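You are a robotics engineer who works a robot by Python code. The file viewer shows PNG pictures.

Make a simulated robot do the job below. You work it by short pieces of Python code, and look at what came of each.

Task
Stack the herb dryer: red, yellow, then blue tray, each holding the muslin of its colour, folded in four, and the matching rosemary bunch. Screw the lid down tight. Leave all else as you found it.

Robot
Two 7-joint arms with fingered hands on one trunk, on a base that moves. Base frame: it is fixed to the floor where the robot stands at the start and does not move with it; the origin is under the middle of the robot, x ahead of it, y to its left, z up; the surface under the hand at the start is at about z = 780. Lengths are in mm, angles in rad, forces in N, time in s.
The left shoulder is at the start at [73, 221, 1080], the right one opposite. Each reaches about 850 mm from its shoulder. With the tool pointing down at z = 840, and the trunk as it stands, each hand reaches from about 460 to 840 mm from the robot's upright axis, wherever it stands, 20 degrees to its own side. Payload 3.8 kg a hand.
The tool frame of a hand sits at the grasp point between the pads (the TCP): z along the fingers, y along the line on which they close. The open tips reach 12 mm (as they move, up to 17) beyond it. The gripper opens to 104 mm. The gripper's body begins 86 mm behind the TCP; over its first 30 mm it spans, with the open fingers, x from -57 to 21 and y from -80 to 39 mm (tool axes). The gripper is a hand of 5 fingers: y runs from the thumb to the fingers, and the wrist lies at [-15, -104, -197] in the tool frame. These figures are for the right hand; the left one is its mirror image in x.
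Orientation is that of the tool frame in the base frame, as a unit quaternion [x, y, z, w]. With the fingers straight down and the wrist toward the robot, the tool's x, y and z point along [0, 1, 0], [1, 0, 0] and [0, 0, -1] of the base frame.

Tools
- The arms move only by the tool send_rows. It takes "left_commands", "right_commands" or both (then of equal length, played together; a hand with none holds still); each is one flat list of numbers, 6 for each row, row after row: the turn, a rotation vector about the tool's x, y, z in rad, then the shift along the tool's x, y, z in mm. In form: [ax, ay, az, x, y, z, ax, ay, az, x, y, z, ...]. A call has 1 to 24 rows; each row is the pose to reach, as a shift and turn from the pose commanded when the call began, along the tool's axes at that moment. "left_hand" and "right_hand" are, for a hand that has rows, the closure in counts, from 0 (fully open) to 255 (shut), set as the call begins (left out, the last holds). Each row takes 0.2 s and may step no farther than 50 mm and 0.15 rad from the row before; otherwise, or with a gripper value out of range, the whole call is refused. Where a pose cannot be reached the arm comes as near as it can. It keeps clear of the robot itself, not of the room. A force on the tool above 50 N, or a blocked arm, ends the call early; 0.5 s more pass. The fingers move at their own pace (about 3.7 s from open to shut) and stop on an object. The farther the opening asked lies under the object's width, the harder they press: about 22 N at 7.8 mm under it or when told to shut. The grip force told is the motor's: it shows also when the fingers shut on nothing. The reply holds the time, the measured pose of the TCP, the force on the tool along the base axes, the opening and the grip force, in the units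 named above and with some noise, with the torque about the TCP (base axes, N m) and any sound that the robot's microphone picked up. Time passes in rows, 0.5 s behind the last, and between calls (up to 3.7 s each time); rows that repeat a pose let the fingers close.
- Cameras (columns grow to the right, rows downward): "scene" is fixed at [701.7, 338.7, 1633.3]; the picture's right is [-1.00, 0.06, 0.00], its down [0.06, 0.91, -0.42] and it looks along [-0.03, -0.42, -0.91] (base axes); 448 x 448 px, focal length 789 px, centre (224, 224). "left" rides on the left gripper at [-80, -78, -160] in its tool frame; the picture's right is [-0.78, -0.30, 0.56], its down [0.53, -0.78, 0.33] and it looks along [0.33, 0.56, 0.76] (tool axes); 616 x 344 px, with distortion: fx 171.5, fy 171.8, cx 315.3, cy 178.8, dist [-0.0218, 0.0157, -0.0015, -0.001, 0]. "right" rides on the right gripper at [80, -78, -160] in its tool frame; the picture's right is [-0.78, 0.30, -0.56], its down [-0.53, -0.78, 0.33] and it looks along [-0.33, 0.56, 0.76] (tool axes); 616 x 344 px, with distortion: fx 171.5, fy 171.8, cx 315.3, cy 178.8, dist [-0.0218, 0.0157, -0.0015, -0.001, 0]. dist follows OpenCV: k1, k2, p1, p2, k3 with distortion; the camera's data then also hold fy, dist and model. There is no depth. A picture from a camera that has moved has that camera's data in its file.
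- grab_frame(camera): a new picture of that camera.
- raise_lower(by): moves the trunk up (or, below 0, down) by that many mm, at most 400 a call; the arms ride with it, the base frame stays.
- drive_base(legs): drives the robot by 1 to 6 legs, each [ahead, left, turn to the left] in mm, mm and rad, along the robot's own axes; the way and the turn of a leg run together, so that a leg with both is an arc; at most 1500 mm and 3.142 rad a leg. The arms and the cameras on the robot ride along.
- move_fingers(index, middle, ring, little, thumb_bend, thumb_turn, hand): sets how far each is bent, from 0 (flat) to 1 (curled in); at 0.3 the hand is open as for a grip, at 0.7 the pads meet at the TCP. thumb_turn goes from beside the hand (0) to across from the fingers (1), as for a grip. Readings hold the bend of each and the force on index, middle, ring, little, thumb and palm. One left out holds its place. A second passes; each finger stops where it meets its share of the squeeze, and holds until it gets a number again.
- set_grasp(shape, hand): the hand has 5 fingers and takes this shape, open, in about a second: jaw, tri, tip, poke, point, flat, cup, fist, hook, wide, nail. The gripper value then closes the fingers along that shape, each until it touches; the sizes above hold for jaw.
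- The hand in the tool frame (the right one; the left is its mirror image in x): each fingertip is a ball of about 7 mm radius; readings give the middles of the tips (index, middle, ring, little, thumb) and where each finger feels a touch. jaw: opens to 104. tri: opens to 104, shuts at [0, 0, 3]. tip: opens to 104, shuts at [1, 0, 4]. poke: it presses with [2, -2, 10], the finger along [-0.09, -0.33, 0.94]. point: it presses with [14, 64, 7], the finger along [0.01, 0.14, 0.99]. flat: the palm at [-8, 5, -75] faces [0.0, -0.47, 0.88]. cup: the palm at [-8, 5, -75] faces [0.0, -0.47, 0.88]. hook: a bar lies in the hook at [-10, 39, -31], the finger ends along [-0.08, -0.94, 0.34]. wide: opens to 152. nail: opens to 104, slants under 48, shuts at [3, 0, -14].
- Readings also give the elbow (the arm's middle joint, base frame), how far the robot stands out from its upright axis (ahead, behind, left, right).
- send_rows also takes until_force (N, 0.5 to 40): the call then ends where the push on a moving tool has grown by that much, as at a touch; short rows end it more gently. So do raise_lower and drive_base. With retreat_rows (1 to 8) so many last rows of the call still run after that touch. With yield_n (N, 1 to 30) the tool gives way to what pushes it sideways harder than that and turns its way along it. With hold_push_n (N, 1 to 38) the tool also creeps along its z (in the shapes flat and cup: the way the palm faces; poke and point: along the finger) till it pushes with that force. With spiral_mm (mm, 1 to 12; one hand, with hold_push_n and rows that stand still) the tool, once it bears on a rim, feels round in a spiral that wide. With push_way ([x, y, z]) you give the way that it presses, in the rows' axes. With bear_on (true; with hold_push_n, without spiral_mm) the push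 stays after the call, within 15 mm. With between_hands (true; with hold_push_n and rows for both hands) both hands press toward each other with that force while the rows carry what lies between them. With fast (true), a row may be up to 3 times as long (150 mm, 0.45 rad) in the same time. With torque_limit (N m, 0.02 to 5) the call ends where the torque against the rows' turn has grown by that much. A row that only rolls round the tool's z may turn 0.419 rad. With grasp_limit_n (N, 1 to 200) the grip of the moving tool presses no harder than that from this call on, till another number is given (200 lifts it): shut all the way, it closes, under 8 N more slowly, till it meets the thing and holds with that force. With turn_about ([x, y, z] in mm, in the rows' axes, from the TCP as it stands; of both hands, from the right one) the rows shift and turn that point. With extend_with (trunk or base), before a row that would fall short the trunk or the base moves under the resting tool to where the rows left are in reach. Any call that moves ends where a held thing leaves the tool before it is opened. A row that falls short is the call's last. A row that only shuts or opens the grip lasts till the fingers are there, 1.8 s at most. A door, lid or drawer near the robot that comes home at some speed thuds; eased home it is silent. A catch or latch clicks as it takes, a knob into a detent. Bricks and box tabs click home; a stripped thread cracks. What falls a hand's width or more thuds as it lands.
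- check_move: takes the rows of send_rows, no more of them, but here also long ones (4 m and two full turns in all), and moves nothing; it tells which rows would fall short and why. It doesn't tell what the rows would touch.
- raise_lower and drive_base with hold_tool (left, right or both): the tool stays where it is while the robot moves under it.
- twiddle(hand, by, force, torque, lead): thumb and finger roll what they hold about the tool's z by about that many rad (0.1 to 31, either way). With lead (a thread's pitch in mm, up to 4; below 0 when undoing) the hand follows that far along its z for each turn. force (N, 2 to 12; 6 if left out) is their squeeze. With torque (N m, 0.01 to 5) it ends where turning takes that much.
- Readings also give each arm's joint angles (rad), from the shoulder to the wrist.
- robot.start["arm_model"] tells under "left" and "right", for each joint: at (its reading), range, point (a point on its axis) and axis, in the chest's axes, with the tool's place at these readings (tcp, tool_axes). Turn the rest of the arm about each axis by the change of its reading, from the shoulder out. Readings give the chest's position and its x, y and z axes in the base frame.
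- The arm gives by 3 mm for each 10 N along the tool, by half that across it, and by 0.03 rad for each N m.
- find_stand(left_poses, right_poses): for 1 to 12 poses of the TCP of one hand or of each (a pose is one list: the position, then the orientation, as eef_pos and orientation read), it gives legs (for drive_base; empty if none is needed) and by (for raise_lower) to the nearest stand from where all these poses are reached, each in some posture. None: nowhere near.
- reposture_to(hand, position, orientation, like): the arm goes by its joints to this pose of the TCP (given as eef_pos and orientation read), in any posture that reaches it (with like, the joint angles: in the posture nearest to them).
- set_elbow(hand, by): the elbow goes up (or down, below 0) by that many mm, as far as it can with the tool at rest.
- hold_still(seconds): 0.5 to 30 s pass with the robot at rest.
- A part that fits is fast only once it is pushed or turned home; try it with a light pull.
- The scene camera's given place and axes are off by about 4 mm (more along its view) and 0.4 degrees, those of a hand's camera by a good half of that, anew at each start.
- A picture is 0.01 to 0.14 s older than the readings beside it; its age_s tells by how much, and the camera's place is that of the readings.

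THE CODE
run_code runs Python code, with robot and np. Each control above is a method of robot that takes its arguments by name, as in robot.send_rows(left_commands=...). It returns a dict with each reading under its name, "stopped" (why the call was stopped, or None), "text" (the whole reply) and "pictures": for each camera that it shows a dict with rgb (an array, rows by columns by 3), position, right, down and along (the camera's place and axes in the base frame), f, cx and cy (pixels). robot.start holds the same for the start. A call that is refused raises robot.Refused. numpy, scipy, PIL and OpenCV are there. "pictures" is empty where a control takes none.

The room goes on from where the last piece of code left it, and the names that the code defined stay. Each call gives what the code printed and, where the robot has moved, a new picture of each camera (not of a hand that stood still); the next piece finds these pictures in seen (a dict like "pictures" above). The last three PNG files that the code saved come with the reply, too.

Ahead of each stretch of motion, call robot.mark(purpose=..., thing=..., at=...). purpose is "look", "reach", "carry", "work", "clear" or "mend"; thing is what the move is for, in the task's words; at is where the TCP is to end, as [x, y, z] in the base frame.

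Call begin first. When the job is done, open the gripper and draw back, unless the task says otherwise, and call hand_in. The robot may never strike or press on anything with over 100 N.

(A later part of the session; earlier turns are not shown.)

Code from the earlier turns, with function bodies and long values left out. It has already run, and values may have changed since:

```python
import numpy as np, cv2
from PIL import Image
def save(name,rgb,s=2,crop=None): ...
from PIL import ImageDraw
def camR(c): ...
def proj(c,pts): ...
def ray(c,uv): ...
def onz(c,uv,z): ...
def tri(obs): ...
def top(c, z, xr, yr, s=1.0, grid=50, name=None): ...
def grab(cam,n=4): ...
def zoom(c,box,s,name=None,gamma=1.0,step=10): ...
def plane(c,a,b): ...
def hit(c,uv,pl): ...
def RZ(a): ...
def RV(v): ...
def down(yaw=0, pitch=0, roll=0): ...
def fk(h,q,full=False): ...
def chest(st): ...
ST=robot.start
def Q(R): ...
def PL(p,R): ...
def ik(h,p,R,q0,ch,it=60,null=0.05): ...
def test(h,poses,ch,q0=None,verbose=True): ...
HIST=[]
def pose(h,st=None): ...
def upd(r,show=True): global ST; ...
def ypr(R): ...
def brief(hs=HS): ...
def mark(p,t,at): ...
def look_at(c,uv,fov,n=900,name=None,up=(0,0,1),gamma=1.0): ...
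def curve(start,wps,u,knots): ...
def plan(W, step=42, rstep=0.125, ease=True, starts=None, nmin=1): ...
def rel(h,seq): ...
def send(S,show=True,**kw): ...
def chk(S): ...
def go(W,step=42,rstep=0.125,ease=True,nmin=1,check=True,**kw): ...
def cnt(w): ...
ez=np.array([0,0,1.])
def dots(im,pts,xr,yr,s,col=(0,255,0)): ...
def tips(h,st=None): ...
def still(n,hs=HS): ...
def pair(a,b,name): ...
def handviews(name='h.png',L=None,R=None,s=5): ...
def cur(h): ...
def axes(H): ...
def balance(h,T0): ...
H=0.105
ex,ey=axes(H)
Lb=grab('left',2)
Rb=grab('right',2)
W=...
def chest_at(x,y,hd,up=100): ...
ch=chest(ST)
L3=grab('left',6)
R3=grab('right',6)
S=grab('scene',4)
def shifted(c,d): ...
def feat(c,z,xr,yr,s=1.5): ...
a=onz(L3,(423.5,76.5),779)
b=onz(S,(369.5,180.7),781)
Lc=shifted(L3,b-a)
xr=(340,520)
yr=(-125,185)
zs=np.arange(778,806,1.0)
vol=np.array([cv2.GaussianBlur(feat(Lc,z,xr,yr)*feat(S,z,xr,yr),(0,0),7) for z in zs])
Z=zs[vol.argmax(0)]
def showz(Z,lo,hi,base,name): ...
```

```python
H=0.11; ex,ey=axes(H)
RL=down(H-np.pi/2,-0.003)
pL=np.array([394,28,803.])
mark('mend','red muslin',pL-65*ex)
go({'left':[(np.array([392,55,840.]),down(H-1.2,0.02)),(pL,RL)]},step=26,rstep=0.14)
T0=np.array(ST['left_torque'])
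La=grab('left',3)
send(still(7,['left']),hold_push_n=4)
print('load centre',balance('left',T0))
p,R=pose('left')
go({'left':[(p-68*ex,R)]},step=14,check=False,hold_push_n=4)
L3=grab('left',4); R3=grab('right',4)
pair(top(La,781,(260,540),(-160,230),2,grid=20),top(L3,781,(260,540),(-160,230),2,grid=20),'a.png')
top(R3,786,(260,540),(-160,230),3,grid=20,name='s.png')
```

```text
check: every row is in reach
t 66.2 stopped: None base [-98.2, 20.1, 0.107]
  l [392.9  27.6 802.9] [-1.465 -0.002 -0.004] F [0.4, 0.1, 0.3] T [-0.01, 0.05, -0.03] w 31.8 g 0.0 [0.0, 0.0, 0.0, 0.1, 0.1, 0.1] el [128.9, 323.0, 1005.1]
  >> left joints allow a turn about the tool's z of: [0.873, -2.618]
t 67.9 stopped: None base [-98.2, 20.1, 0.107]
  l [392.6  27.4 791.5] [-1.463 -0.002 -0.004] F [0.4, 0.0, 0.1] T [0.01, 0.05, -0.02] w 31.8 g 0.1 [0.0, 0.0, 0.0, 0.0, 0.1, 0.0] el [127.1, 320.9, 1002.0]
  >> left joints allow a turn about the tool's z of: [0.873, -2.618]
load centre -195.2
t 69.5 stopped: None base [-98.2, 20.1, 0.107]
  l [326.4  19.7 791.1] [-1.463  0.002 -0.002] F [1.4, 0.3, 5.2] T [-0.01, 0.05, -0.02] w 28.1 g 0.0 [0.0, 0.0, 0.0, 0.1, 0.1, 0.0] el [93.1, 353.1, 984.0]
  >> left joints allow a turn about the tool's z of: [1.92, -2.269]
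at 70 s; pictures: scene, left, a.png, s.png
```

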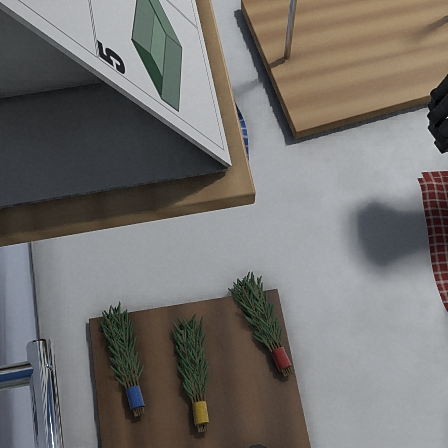

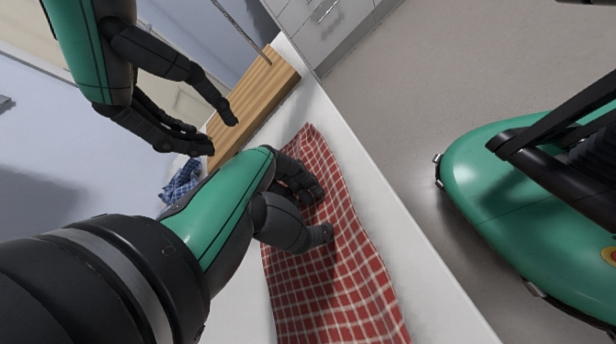

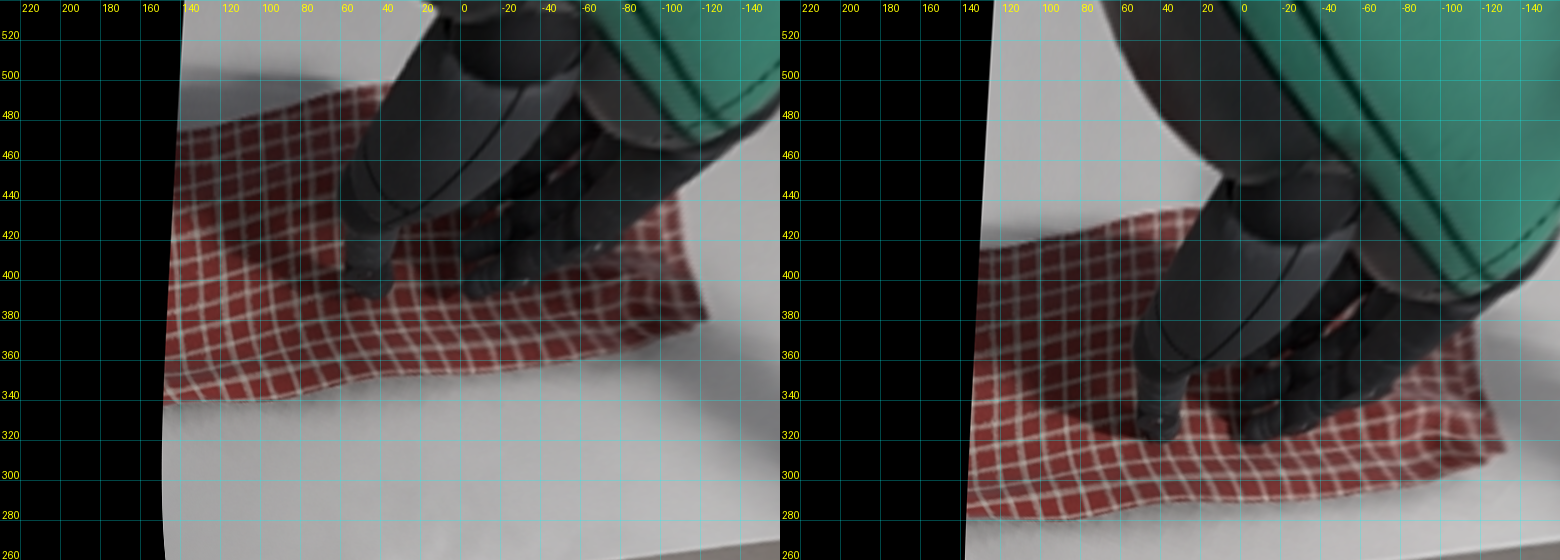

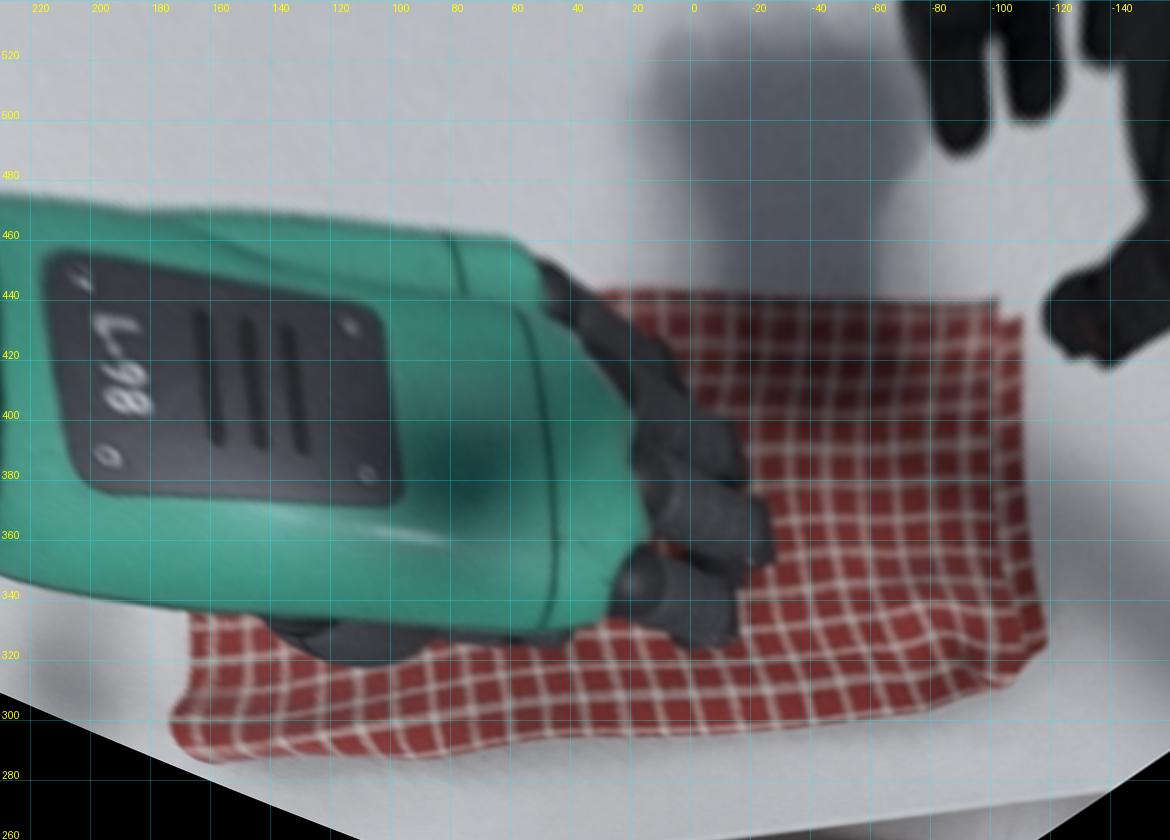

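```python
def gam(c,g):
    c=dict(c); c['rgb']=(255*(np.asarray(c['rgb'])/255.)**g).astype(np.uint8); return c
pair(top(gam(La,0.55),781,(325,515),(20,160),5,grid=0),top(gam(L3,0.55),781,(262,452),(10,150),5,grid=0),'a.png')
pair(zoom(La,(240,230,400,344),5,None,0.55,20),zoom(L3,(240,230,400,344),5,None,0.55,20),'h.png')
S=grab('scene',3); zoom(S,(380,150,448,340),6,'s.png',0.7,20)
```

```text
at 70 s; pictures: a.png, h.png, s.png
```

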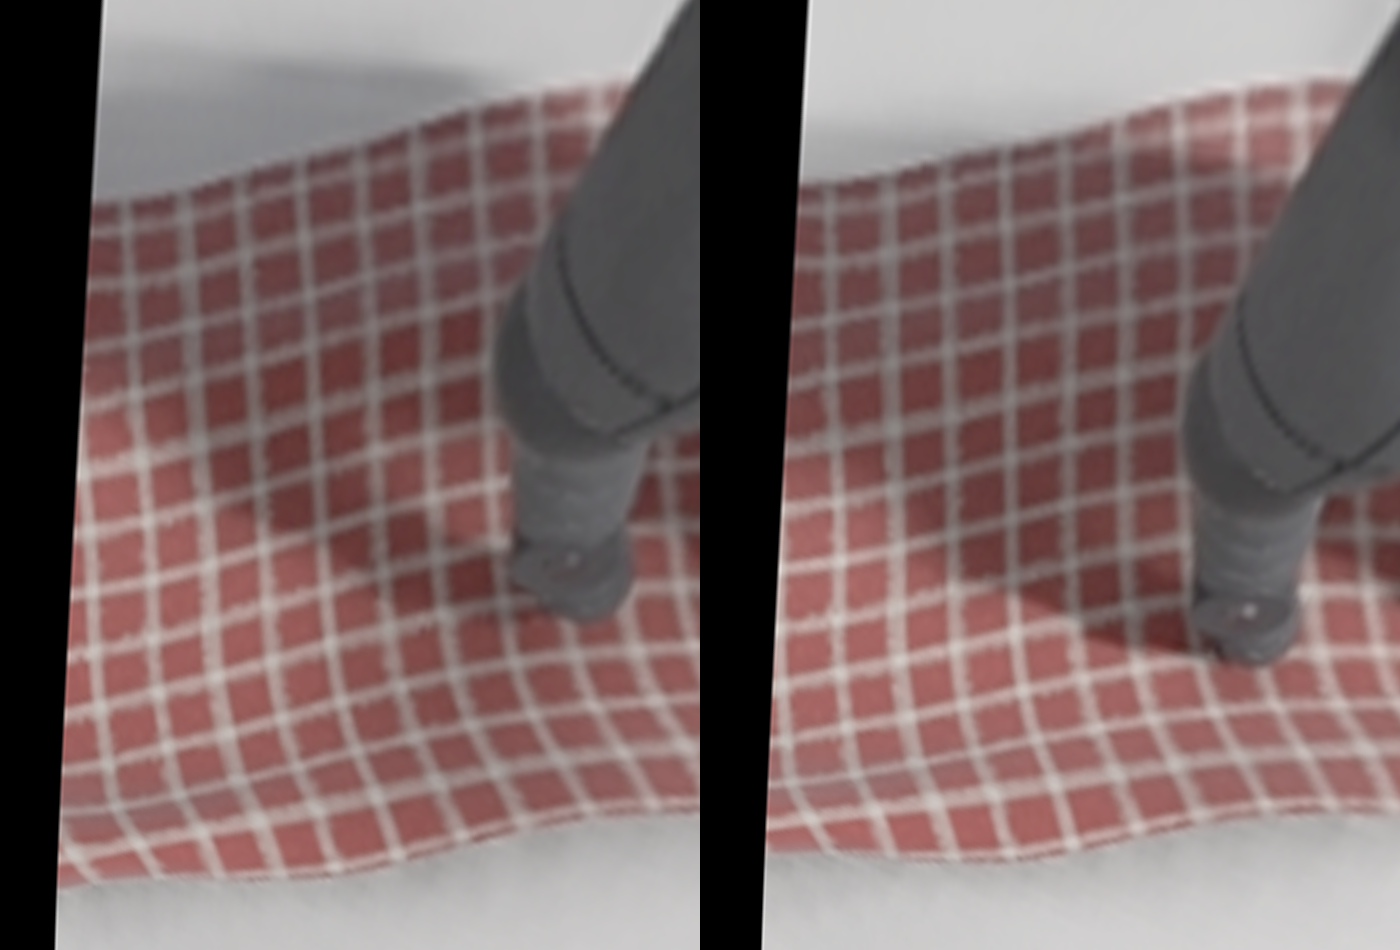

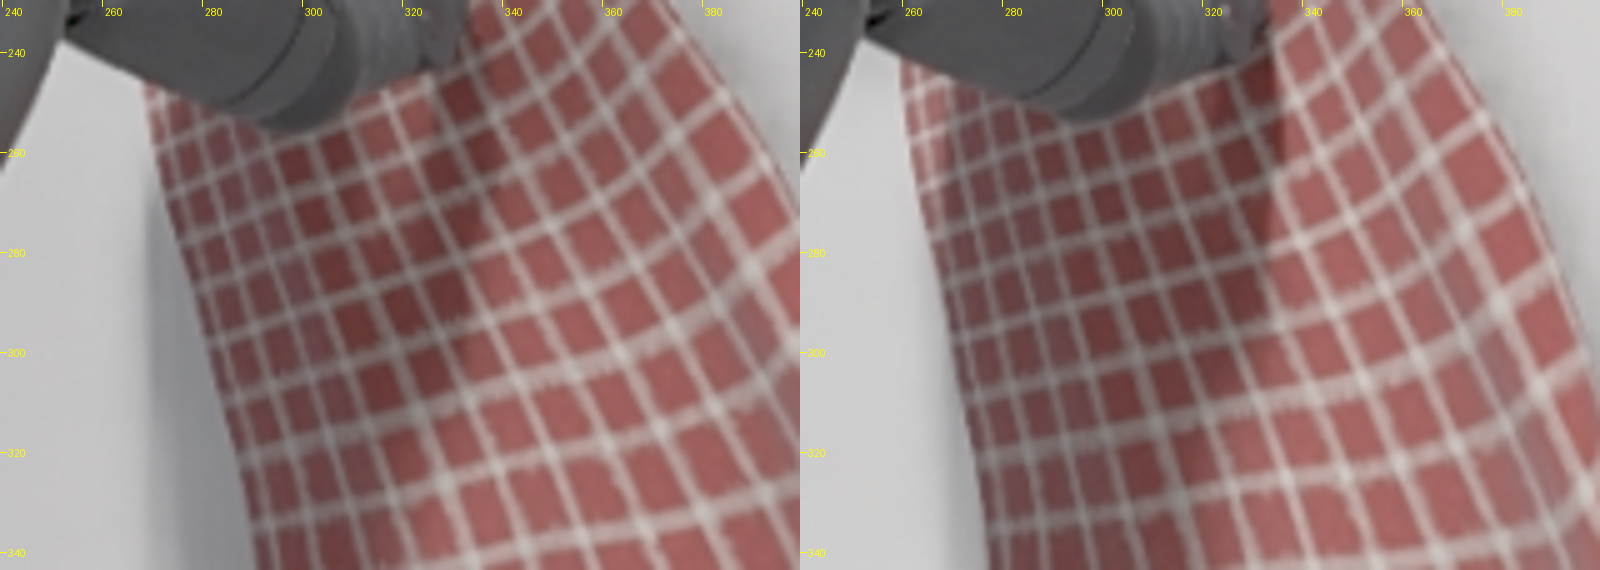

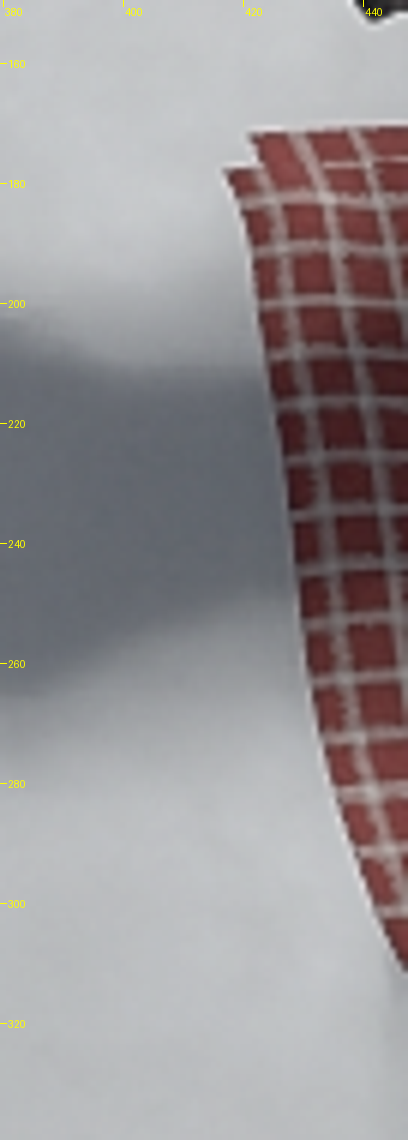

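```python
p,R=pose('left')
pL=np.array([356,22,796.]); RL=down(H-np.pi/2-0.03,-0.003)
mark('reach','red muslin',[356,22,791])
go({'left':[(p+[6,0,16],RL),(pL+[-5,0,10],RL),(pL,RL)]},step=14,check=False,left_hand=cnt(35))
T0=np.array(ST['left_torque'])
send(still(6,['left']),hold_push_n=12)
print('load centre',balance('left',T0))
```

```text
t 71.0 stopped: None base [-98.2, 20.1, 0.107]
  l [355.2  22.2 793.4] [-1.493 -0.006 -0.004] F [0.2, -0.1, 0.0] T [0.01, 0.03, -0.02] w 36.5 g 0.0 [0.0, 0.0, 0.1, 0.0, 0.1, 0.0] el [109.9, 338.0, 992.0]
  >> left joints allow a turn about the tool's z of: [1.396, -2.443]
t 72.7 stopped: None base [-98.2, 20.1, 0.107]
  l [355.5  20.5 789.9] [-1.493  0.006 -0.   ] F [0.5, -2.0, 9.9] T [-0.21, 0.08, 0.0] w 31.9 g 0.8 [0.0, 0.1, 0.1, 0.1, 0.1, 0.0] el [109.1, 337.0, 990.2]
  >> left joints allow a turn about the tool's z of: [1.396, -2.443]
load centre 21.8
at 73 s; pictures: scene, left
```

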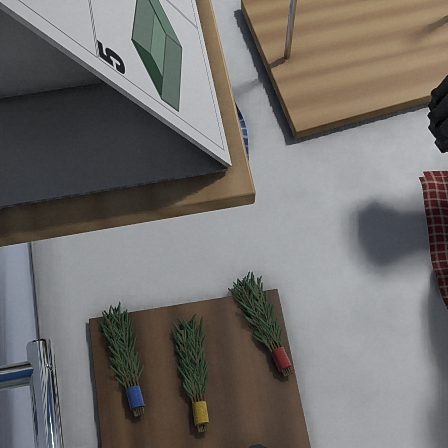

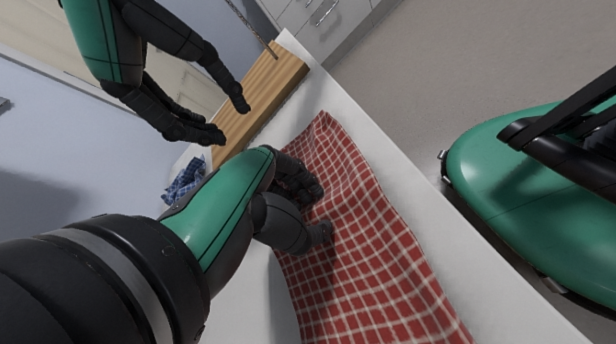

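```python
def tilt(h,a,n,**kw):
    r=robot.send_rows(**{h+'_commands':[-a,0,0,0,0,0]*n},**kw); upd(r,False); brief((h,)); return r
tilt('left',0.018,3,hold_push_n=12)
b=balance('left',T0); print('load centre',b)
if abs(b)<13:
    send(still(6,['left']),hold_push_n=12,left_hand=255)
    print(ST['left_fingertips'])
    La=grab('left',2); Ra=grab('right',2)
    p,R=pose('left')
    mark('work','red muslin',p+[0,0,50])
    go({'left':[(p+[3,0,52],RL)]},step=18,check=False)
    print(ST['left_fingertips'])
    L3=grab('left',3); R3=grab('right',3)
    pair(look_at(La,(340,210),1.5,800,gamma=0.7)['rgb'],look_at(Ra,pose('left')[0]-[0,0,40],1.3,800,gamma=0.7)['rgb'],'a.png')
    pair(look_at(L3,(340,210),1.5,800,gamma=0.7)['rgb'],look_at(R3,pose('left')[0]-[0,0,40],1.3,800,gamma=0.7)['rgb'],'h.png')
```

```text
t 73.4 stopped: None base [-98.2, 20.1, 0.107]
  l [355.4  20.5 790.1] [-1.491  0.012  0.004] F [-0.2, -1.0, 13.0] T [0.1, 0.07, -0.01] w 30.0 g 0.5 [0.1, 0.1, 0.0, 0.0, 0.1, 0.0] el [108.2, 338.0, 989.9]
  >> left joints allow a turn about the tool's z of: [1.396, -2.443]
load centre -7.2
t 75.3 stopped: None base [-98.2, 20.1, 0.107]
  l [356.   21.4 789.8] [-1.491  0.018  0.003] F [-0.2, 2.0, 13.5] T [-0.1, 0.11, -0.05] w 9.1 g 22.2 [0.0, 0.0, 0.1, 0.0, 0.0, 0.1] el [107.0, 338.1, 989.0]
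  >> left joints allow a turn about the tool's z of: [1.396, -2.443]
[[-4.8, 11.3, 3.2], [10.8, 8.1, 1.9], [28.6, 6.4, 0.2], [42.4, 8.3, -12.3], [-2.2, -2.4, -1.2]]
t 77.0 stopped: None base [-98.2, 20.1, 0.107]
  l [358.7  22.5 835. ] [-1.493 -0.01  -0.008] F [0.3, 0.0, 0.0] T [0.01, 0.05, -0.03] w 3.6 g 22.5 [0.0, 0.0, 0.1, 0.0, 0.0, 0.0] el [119.0, 341.0, 1002.9]
  >> left joints allow a turn about the tool's z of: [2.094, -2.443]
[[-3.1, 11.4, 4.4], [10.9, 6.7, 3.3], [27.5, 2.6, 0.1], [41.8, 4.8, -12.2], [-1.5, -3.2, -0.2]]
at 77 s; pictures: scene, left, a.png, h.png
```

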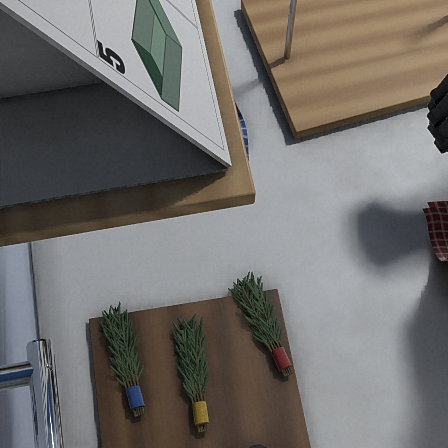

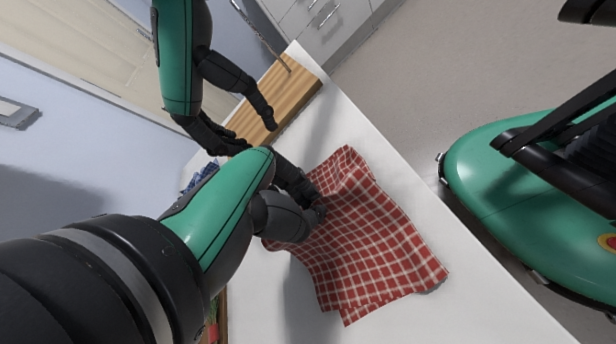

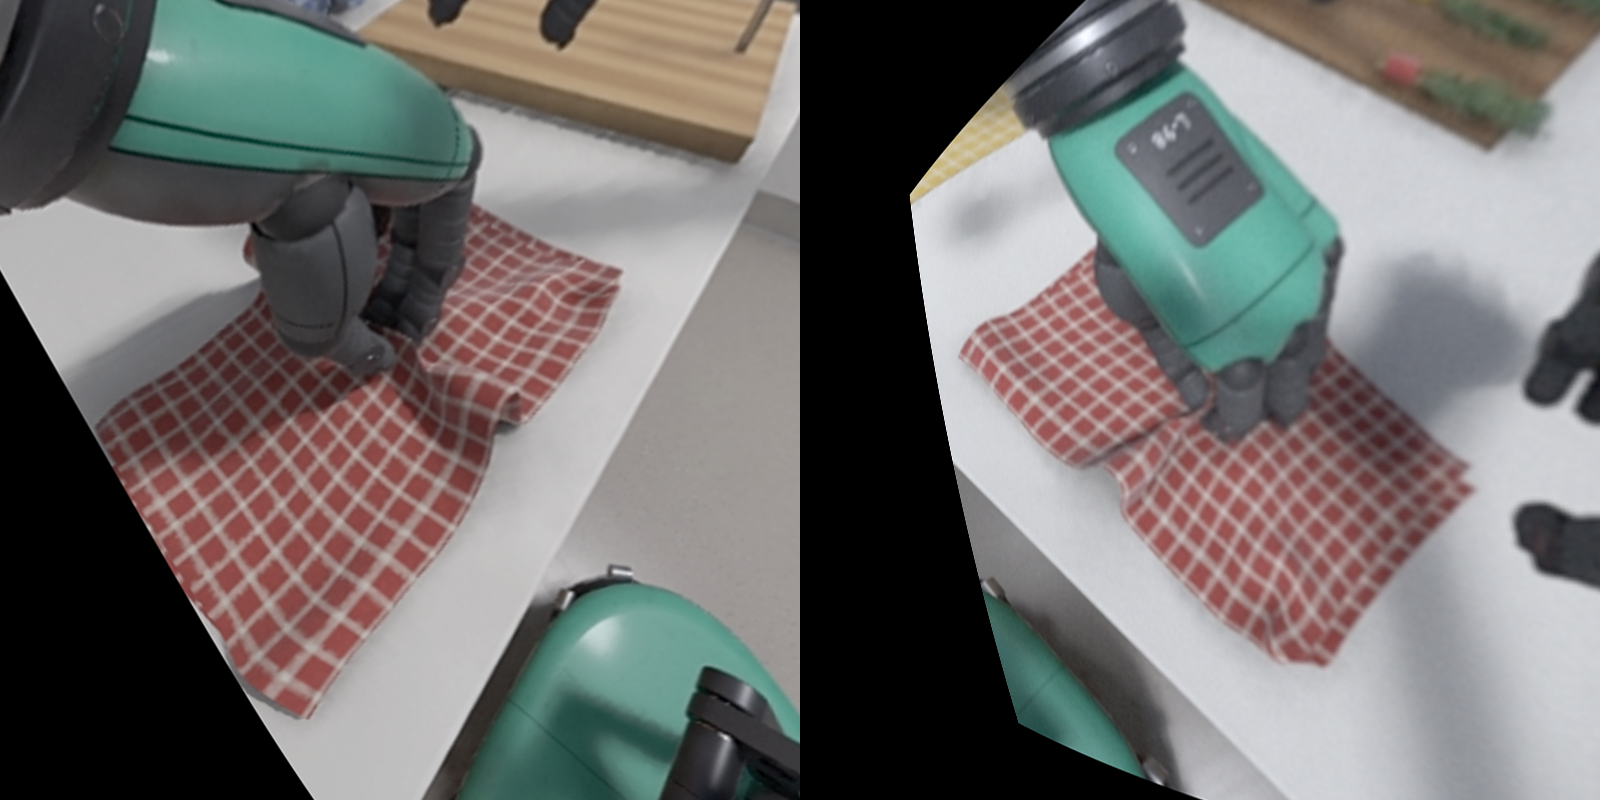

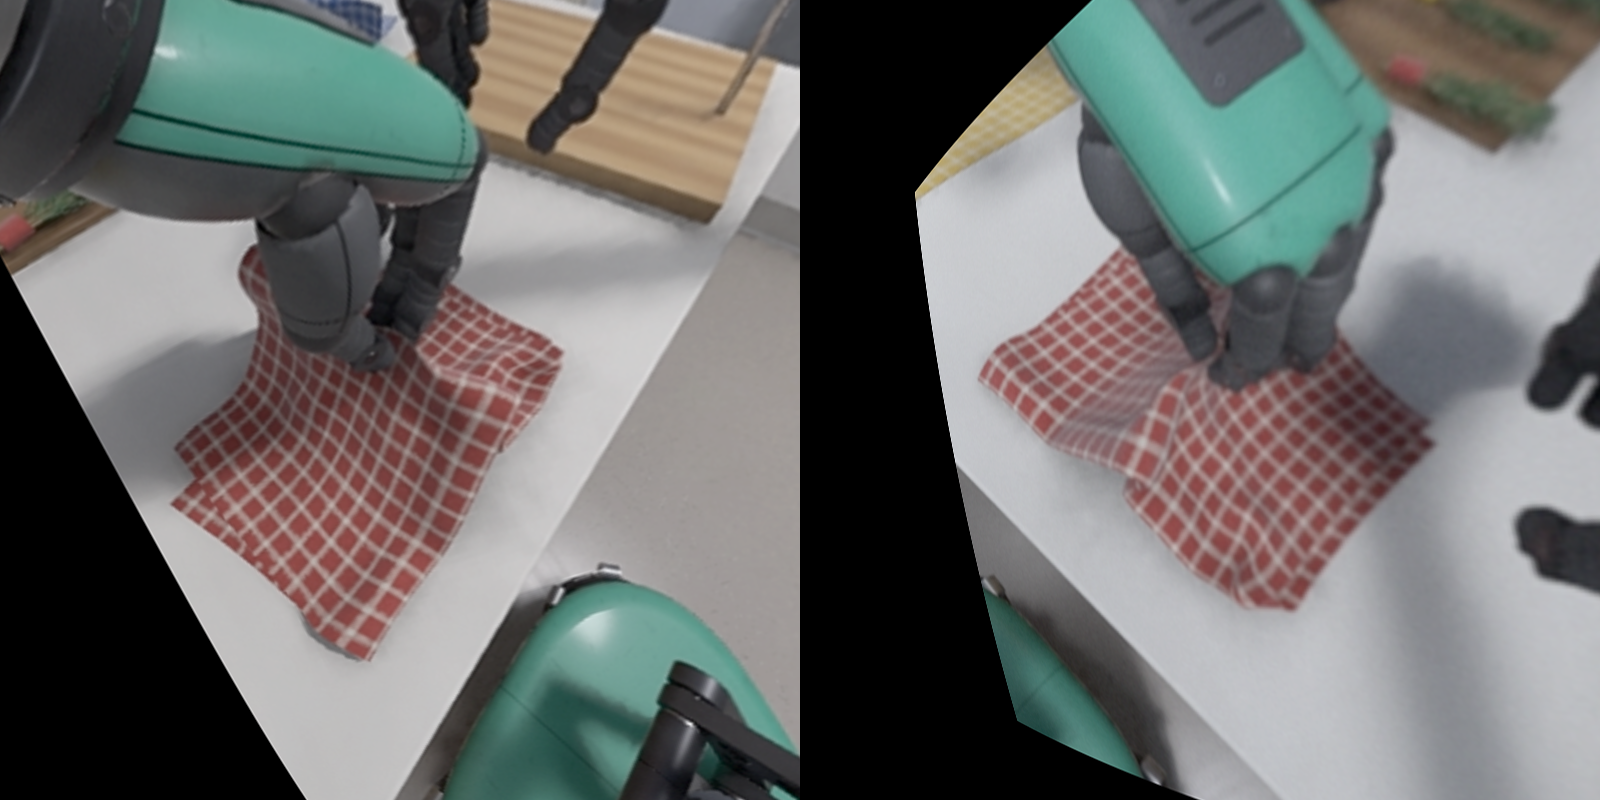

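```python
p,R=pose('left')
mark('work','red muslin',[385,50,965])
go({'left':[(p+[4,2,70],RL),(np.array([385,50,965.]),RL)]},step=22,check=False)
L3=grab('left',3); R3=grab('right',3)
pair(look_at(L3,(340,230),1.3,800,gamma=0.7)['rgb'],look_at(R3,pose('left')[0]-[0,0,80],1.3,800,gamma=0.7)['rgb'],'h.png')
```

```text
t 79.3 stopped: None base [-98.2, 20.1, 0.107]
  l [384.9  50.1 964.9] [-1.495 -0.008  0.004] F [-0.1, -0.1, 0.0] T [0.01, -0.02, 0.01] w 3.2 g 22.3 [0.0, 0.0, 0.0, 0.0, 0.1, 0.0] el [150.9, 349.9, 1052.1]
  >> left joints allow a turn about the tool's z of: [2.094, -3.665]
at 80 s; pictures: scene, left, h.png
```

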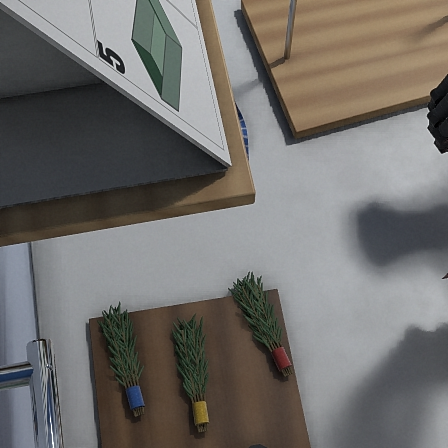

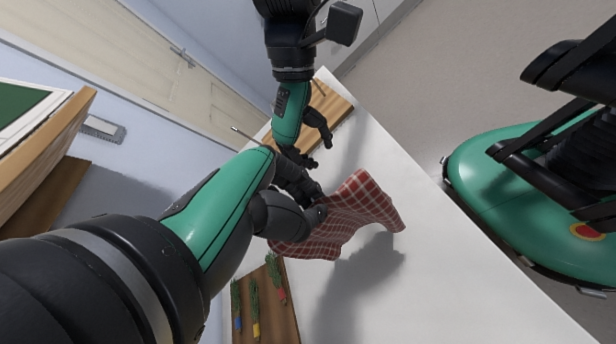

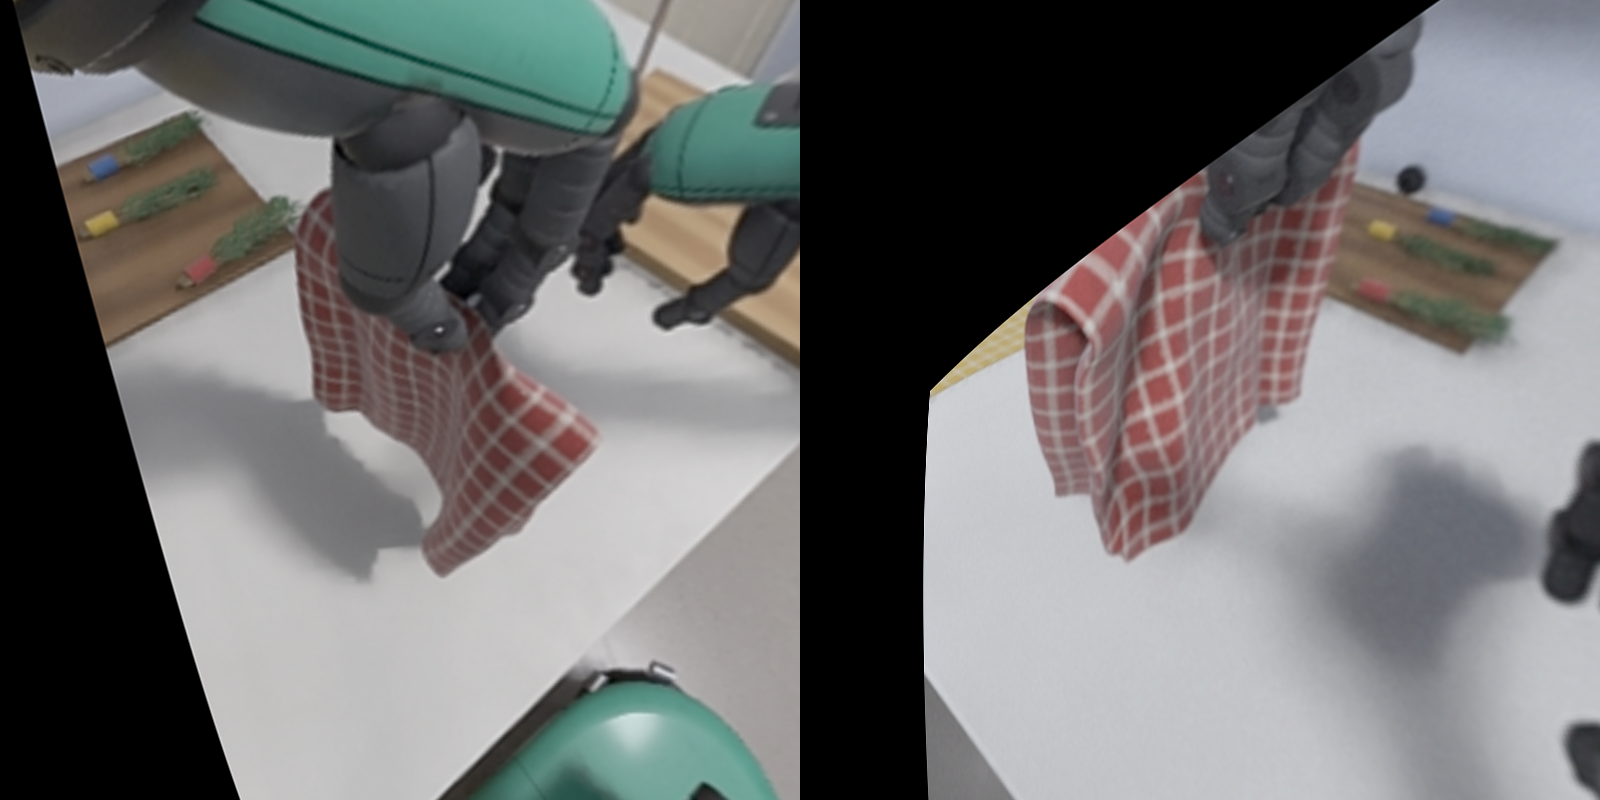

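```python
pics=[(r['clock'],r['pictures']) for r in HIST if r['pictures']]
print([(t,list(p)) for t,p in pics][-8:])
A=[p['left'] for t,p in pics if abs(t-77.0)<0.05][0]; B=L3
pair(zoom(A,(420,0,616,344),3.5,None,0.5,20),zoom(B,(420,0,616,344),3.5,None,0.5,20),'a.png')
C=[p['left'] for t,p in pics if abs(t-45.2)<0.05][0]; D=[p['left'] for t,p in pics if abs(t-33.8)<0.05][0]
pair(look_at(C,[640,330,810],0.7,800,gamma=0.7)['rgb'],look_at(D,[640,290,810],0.7,800,gamma=0.7)['rgb'],'h.png')
```

```text
[]
Traceback (most recent call last):
  File "code40", line 4, in <module>
    A=[p['left'] for t,p in pics if abs(t-77.0)<0.05][0]; B=L3
      ~~~~~~~~~~~~~~~~~~~~~~~~~~~~~~~~~~~~~~~~~~~~~~~^^^
IndexError: list index out of range
at 80 s; pictures: none, as the robot has not moved
```

```python
GL=[]
_grab=grab
def grab(cam,n=4):
    c=_grab(cam,n); c['t']=ST.get('clock'); c['cam']=cam; c['st']={k:v for k,v in ST.items() if k not in('pictures','text')}; GL.append(c); return c
pair(zoom(La,(420,0,616,344),3.5,None,0.5,20),zoom(L3,(420,0,616,344),3.5,None,0.5,20),'a.png')
pair(look_at(Lb,[640,250,810],0.5,800,gamma=0.7)['rgb'],look_at(Rb,[640,290,810],0.5,800,gamma=0.7)['rgb'],'h.png')
```

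```text
at 80 s; pictures: a.png, h.png
```

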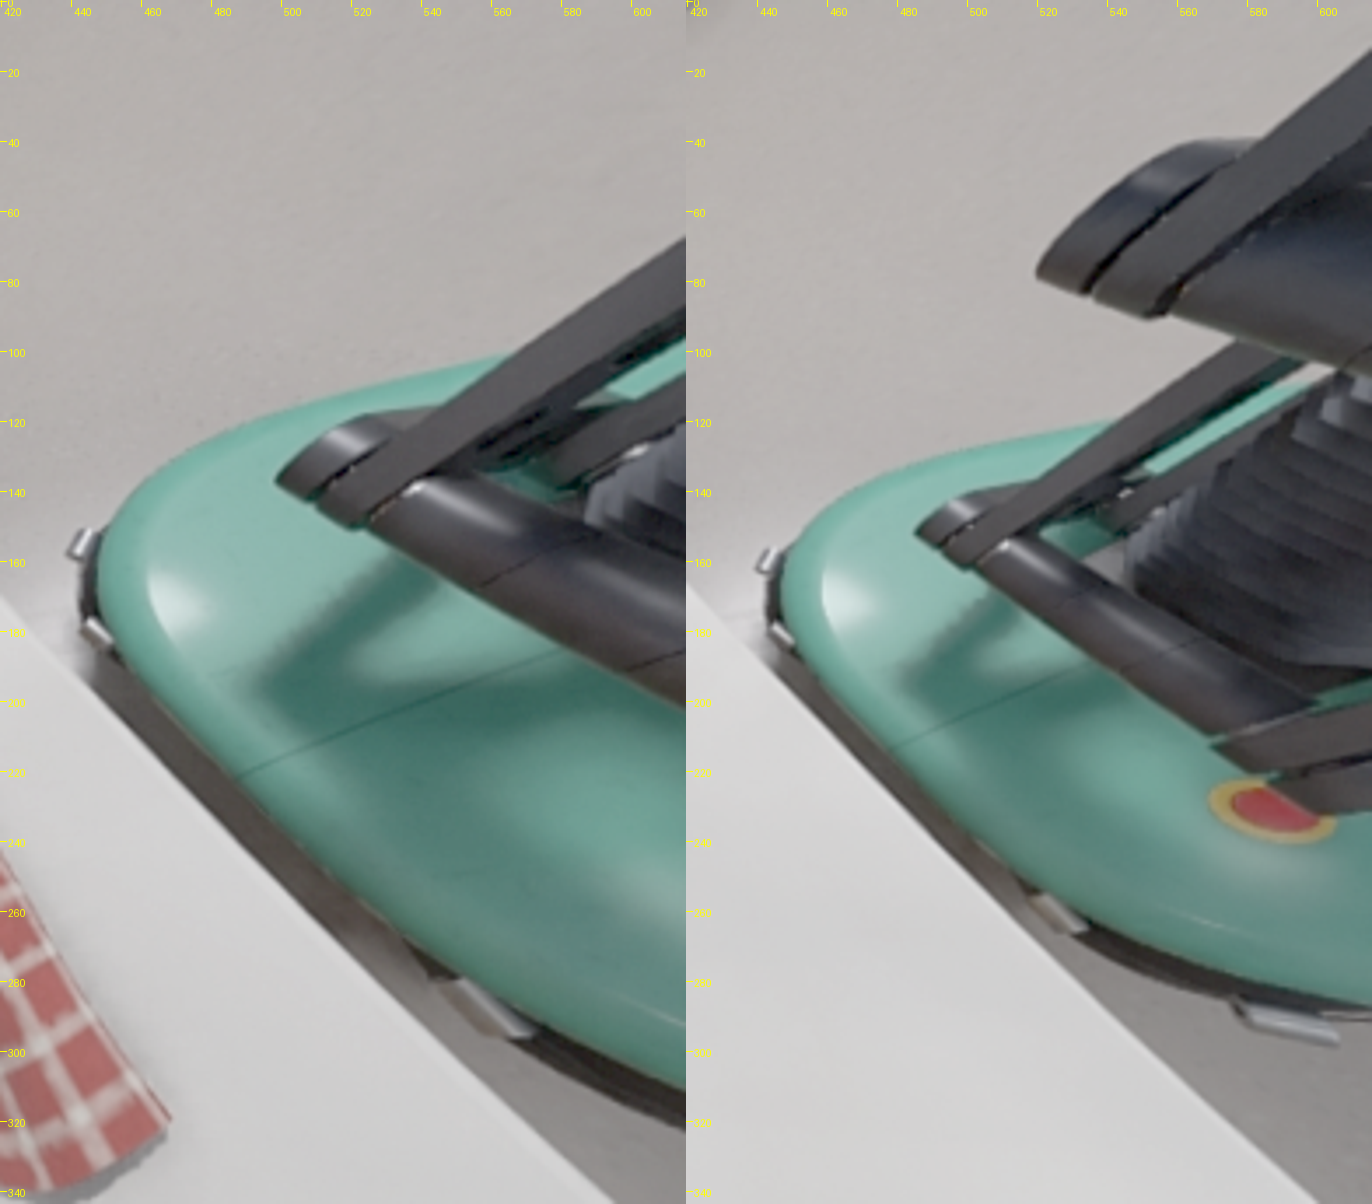

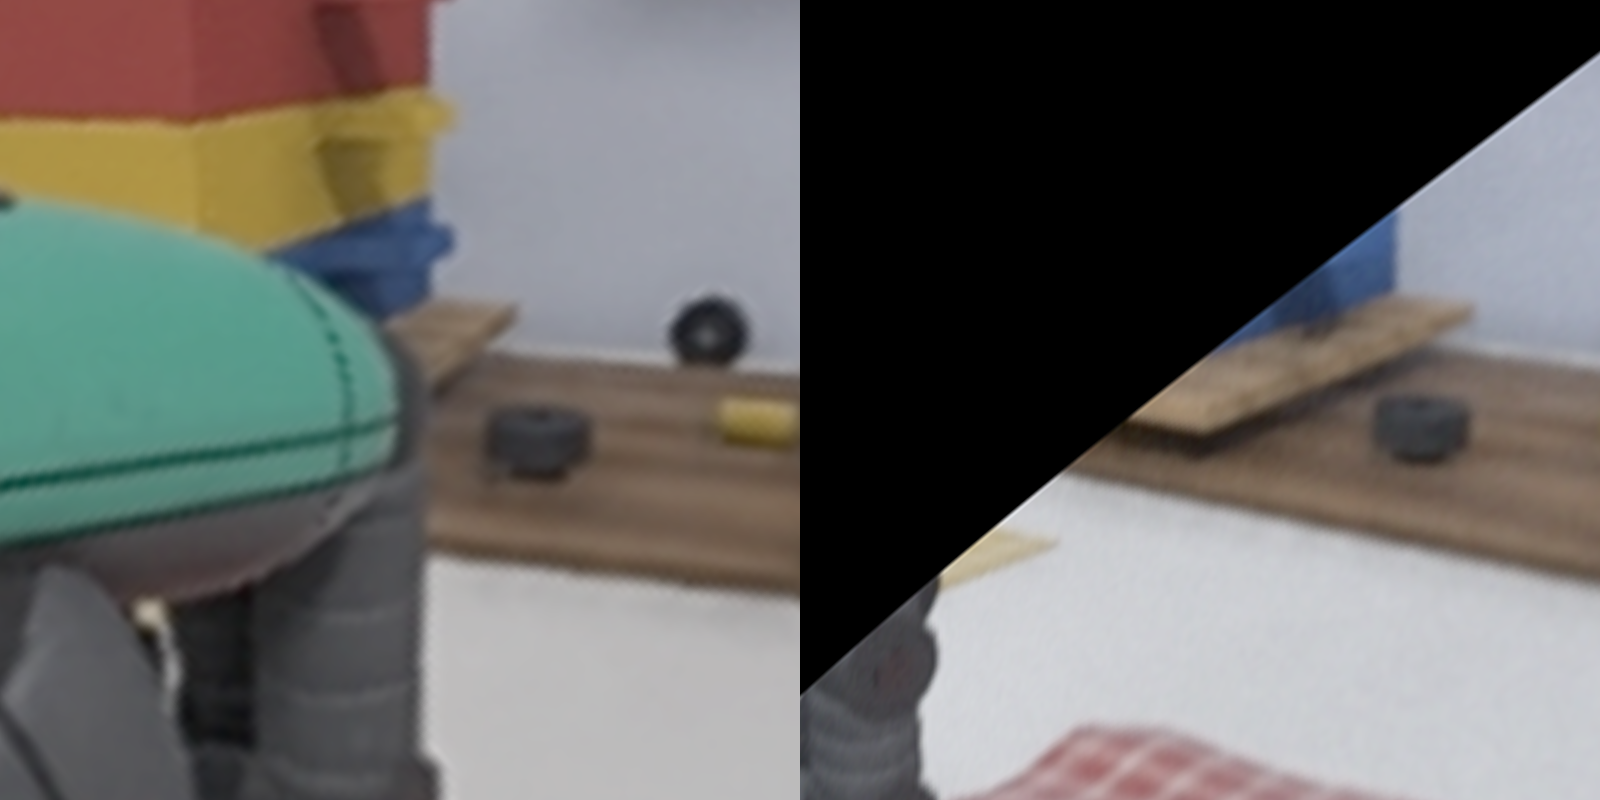

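```python
print(tri([(La,(499,137)),(L3,(486,152))]),tri([(La,(441,158)),(L3,(441,162))]))
for y in (-150,-100,-50):
    d=ray(L3,(520,78)); p=L3['position']; print((p+d*(y-p[1])/d[1]).round())
HT=0.113; tu=np.array([-np.sin(HT),np.cos(HT),0]); tv=np.array([np.cos(HT),np.sin(HT),0])
TC=np.array([688,401,0.])
def posesT():
    Lp=[(TC-110*tu+ez*1040,down(HT-np.pi/2,0,0)),(TC+0*tu+ez*975,down(HT-np.pi/2,0.1)),(TC+62*tu+ez*935,down(HT-np.pi/2,0.1)),(TC-93*tv+ez*960,down(HT,0.35)),(TC-93*tv+ez*922,down(HT,0.35))]
    Rp=[([625,114,850],down(0.3)),([625,114,802],down(0.3)),(TC+30*tu-20*tv+ez*990,down(0.6,0.2)),(TC+30*tu-20*tv+ez*925,down(0.6,0.2))]
    return Lp,Rp
Lp,Rp=posesT()
res=[]
for up in (0,100):
  for hd in (-0.2,0.1,0.3):
    for y in (200,280,360):
      for dist in (250,220,190):
        x=250-0.11*y-dist; ch=chest_at(x,y,hd,up)
        res.append((up,hd,y,dist,round(test('left',Lp,ch,ST['left_joint angles'],False),2),round(test('right',Rp,ch,ST['right_joint angles'],False),2)))
for r in sorted(res,key=lambda r:-min(r[4],r[5]))[:16]: print(r)
r=robot.find_stand(left_poses=[PL(*a) for a in Lp],right_poses=[PL(*a) for a in Rp]); print(r['text'])
```

```text
(array([ 42.4, -93.2, 464.3]), array([1.2, 1.2])) (array([  79.6, -241.9,  148.5]), array([0., 0.]))
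[ -20. -150.  657.]
[  39. -100.  744.]
[ 98. -50. 831.]
(0, -0.2, 360, 190, np.float64(0.22), np.float64(0.36))
(0, -0.2, 280, 190, np.float64(0.18), np.float64(0.16))
(100, -0.2, 280, 190, np.float64(0.35), np.float64(0.04))
(0, -0.2, 280, 220, np.float64(0.29), np.float64(0.03))
(0, -0.2, 200, 190, np.float64(0.1), np.float64(-1.4))
(100, -0.2, 280, 250, np.float64(-0.48), np.float64(-1.62))
(0, -0.2, 200, 220, np.float64(0.21), np.float64(-1.64))
(100, -0.2, 200, 190, np.float64(0.26), np.float64(-2.62))
(0, 0.3, 280, 250, np.float64(-2.75), np.float64(0.67))
(100, -0.2, 200, 250, np.float64(-0.36), np.float64(-3.96))
(0, 0.3, 360, 190, np.float64(-4.73), np.float64(0.53))
(0, 0.1, 360, 220, np.float64(-4.82), np.float64(0.67))
(0, 0.3, 360, 220, np.float64(-4.87), np.float64(0.61))
(0, 0.3, 360, 250, np.float64(-4.96), np.float64(0.66))
(0, 0.1, 360, 250, np.float64(-5.23), np.float64(0.62))
(0, 0.1, 280, 190, np.float64(-14.29), np.float64(0.5))
legs: None
by: None
at 80 s; pictures: scene
```

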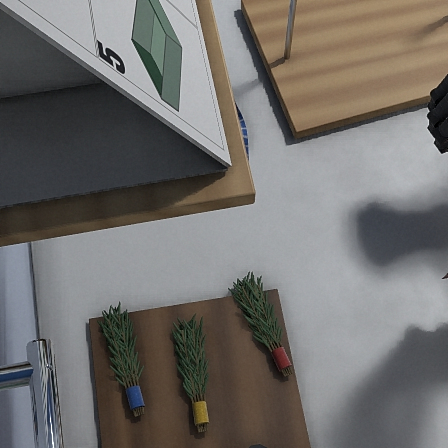

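```python
def sideview(c,p,R,x0=0,s=4,yr=(-130,90),zr=(-190,30),g=0.6):
    ys=np.arange(yr[0],yr[1],1/s); zs=np.arange(zr[0],zr[1],1/s); Y,Z=np.meshgrid(ys,zs)
    pts=p+np.stack([np.full_like(Y,x0),Y,Z],-1)@R.T
    uv=np.nan_to_num(proj(c,pts),nan=-1e4).clip(-1e4,1e4).astype(np.float32)
    im=Image.fromarray(cv2.remap(gam(c,g)['rgb'],uv[...,0],uv[...,1],cv2.INTER_CUBIC)); d=ImageDraw.Draw(im,'RGBA')
    for y in range(-120,90,20): q=(y-yr[0])*s; d.line([(q,0),(q,im.height)],fill=(0,255,255,70)); d.text((q+2,2),str(y),fill=(255,0,0))
    for z in range(-180,30,20): q=(z-zr[0])*s; d.line([(0,q),(im.width,q)],fill=(0,255,255,70)); d.text((2,q+2),str(z),fill=(255,0,0))
    return im
p,R=pose('right')
pair(sideview(La,p,R,0,3.5),sideview(L3,p,R,0,3.5),'a.png')
print(R.T@(La['position']-p),R.T@(L3['position']-p))
ch=chest_at(12,290,-0.2,100)
Lp=[(TC-175*tu+ez*1020,down(HT-np.pi/2,0,0)),(TC+0*tu+ez*975,down(HT-np.pi/2,0.1)),(TC+55*tu+ez*940,down(HT-np.pi/2,0.1)),(TC+55*tu+ez*1000,down(HT-np.pi/2,0.1))]
test('left',Lp,ch,ST['left_joint angles'])
print(down(-np.pi/2,0,0.2)@[15,-104,-197])
```

```text
[229.67645028 -31.89237648 -73.57257986] [ 238.52466717   21.75503255 -245.68746755]
left [ 708.  227. 1020.] err 23.2 margin 0.02 [ 1.69 -0.05 -0.79  0.05  1.38 -1.38 -1.22] elbow [ 370.  408. 1217.]
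left [688. 401. 975.] err 1822.6 margin 0.00 [ 2.97 -0.4  -0.3   0.03  1.86 -2.01 -3.  ] elbow [ 112.  371. 1453.]
left [682. 456. 940.] err 1706.6 margin 0.00 [ 2.97 -0.4  -0.61  0.03  1.55 -2.01 -3.  ] elbow [ 113.  363. 1449.]
left [ 682.  456. 1000.] err 1747.7 margin 0.00 [ 2.97 -0.4  -0.48  0.03  1.68 -1.88 -3.  ] elbow [ 112.  366. 1451.]
[-24.4368595 104.        196.0531558]
at 80 s; pictures: a.png
```

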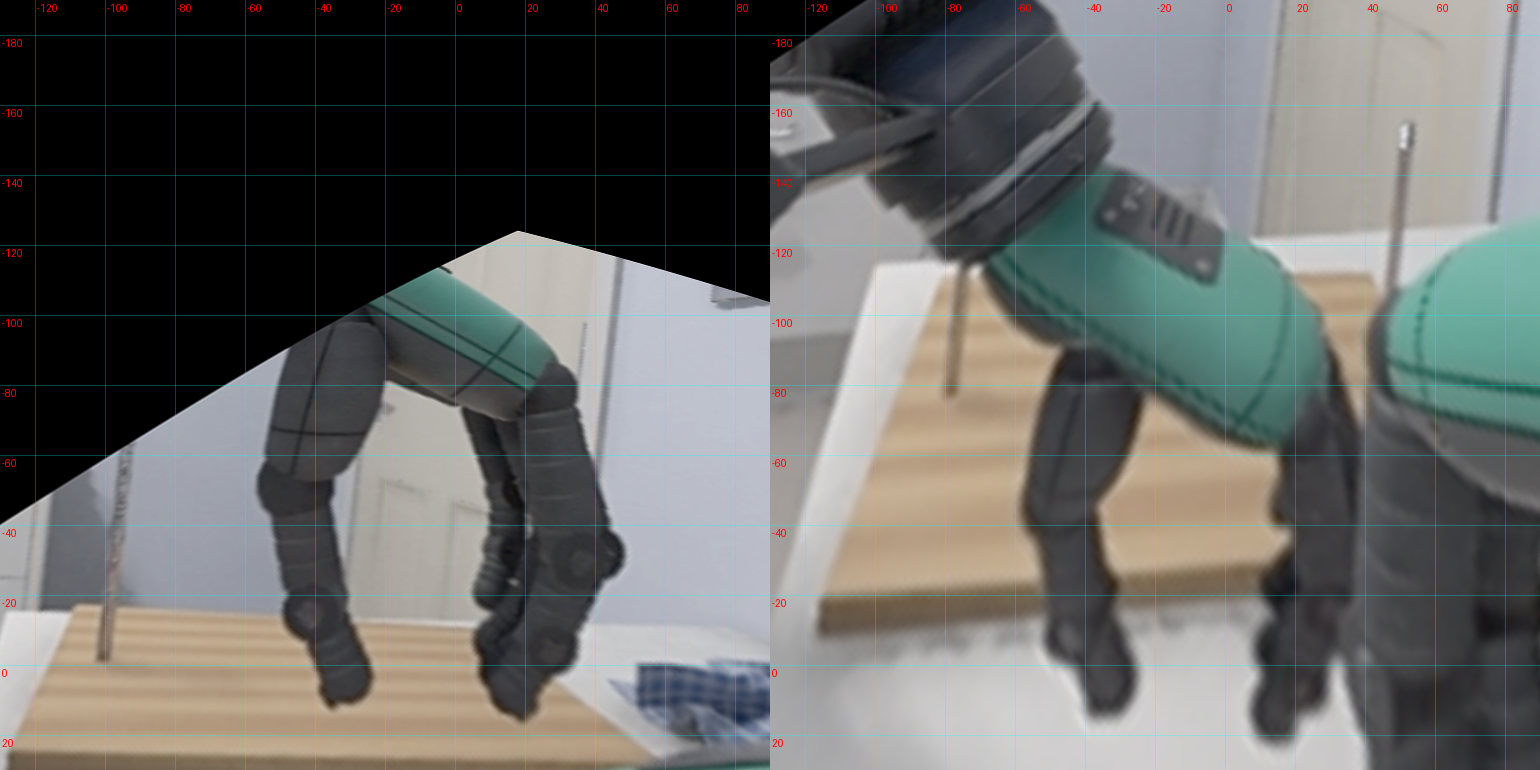

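```python
def reach(h,p,R,ch):
    cp,cR=ch; s=cp+cR@np.array([39.6,221*(1 if h=='left' else -1),0]); w=np.asarray(p,float)+R@np.array([15 if h=='left' else -15,-104,-197])
    return round(float(np.linalg.norm(w-s)))
Y=HT-np.pi/2
Lp=[(TC-175*tu+ez*1020,down(Y,0,0.2)),(TC-60*tu+ez*1005,down(Y,0.05,0.16)),(TC+0*tu+ez*975,down(Y,0.1,0.14)),(TC+55*tu+ez*935,down(Y,0.15,0.12)),(TC+55*tu-20*tv+ez*990,down(Y+0.3,0.1,0.1))]
for st in [(12,290,-0.2,100),(15,270,-0.25,100),(15,270,-0.2,40),(10,260,-0.3,100),(10,260,-0.15,0)]:
    ch=chest_at(*st); print(st,[reach('left',*a,ch) for a in Lp],'bunch',reach('right',[625,114,802],down(0.3),ch))
ch=chest_at(15,270,-0.25,100); test('left',Lp,ch,ST['left_joint angles'])
```

```text
(12, 290, -0.2, 100) [605, 575, 570, 577, 520] bunch 559
(15, 270, -0.25, 100) [585, 560, 558, 568, 510] bunch 567
(15, 270, -0.2, 40) [582, 555, 549, 553, 503] bunch 518
(10, 260, -0.3, 100) [577, 555, 555, 567, 508] bunch 583
(10, 260, -0.15, 0) [591, 564, 556, 558, 512] bunch 490
left [ 708.  227. 1020.] err 0.0 margin 0.67 [ 1.38  0.33 -0.76  0.89  1.26 -1.34 -0.93] elbow [ 393.  481. 1129.]
left [ 695.  341. 1005.] err 0.0 margin 0.59 [ 1.21  0.61 -0.64  1.1   1.41 -1.41 -1.02] elbow [ 371.  565. 1101.]
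left [688. 401. 975.] err 0.0 margin 0.60 [ 1.09  0.72 -0.56  1.11  1.51 -1.41 -1.14] elbow [ 350.  600. 1086.]
left [682. 456. 935.] err 0.0 margin 0.60 [ 0.99  0.79 -0.49  1.04  1.61 -1.41 -1.31] elbow [ 333.  620. 1074.]
left [662. 453. 990.] err 0.0 margin 0.72 [ 0.9   0.95 -0.47  1.42  1.51 -1.29 -0.78] elbow [ 307.  661. 1084.]
at 80 s; pictures: none, as the robot has not moved
```

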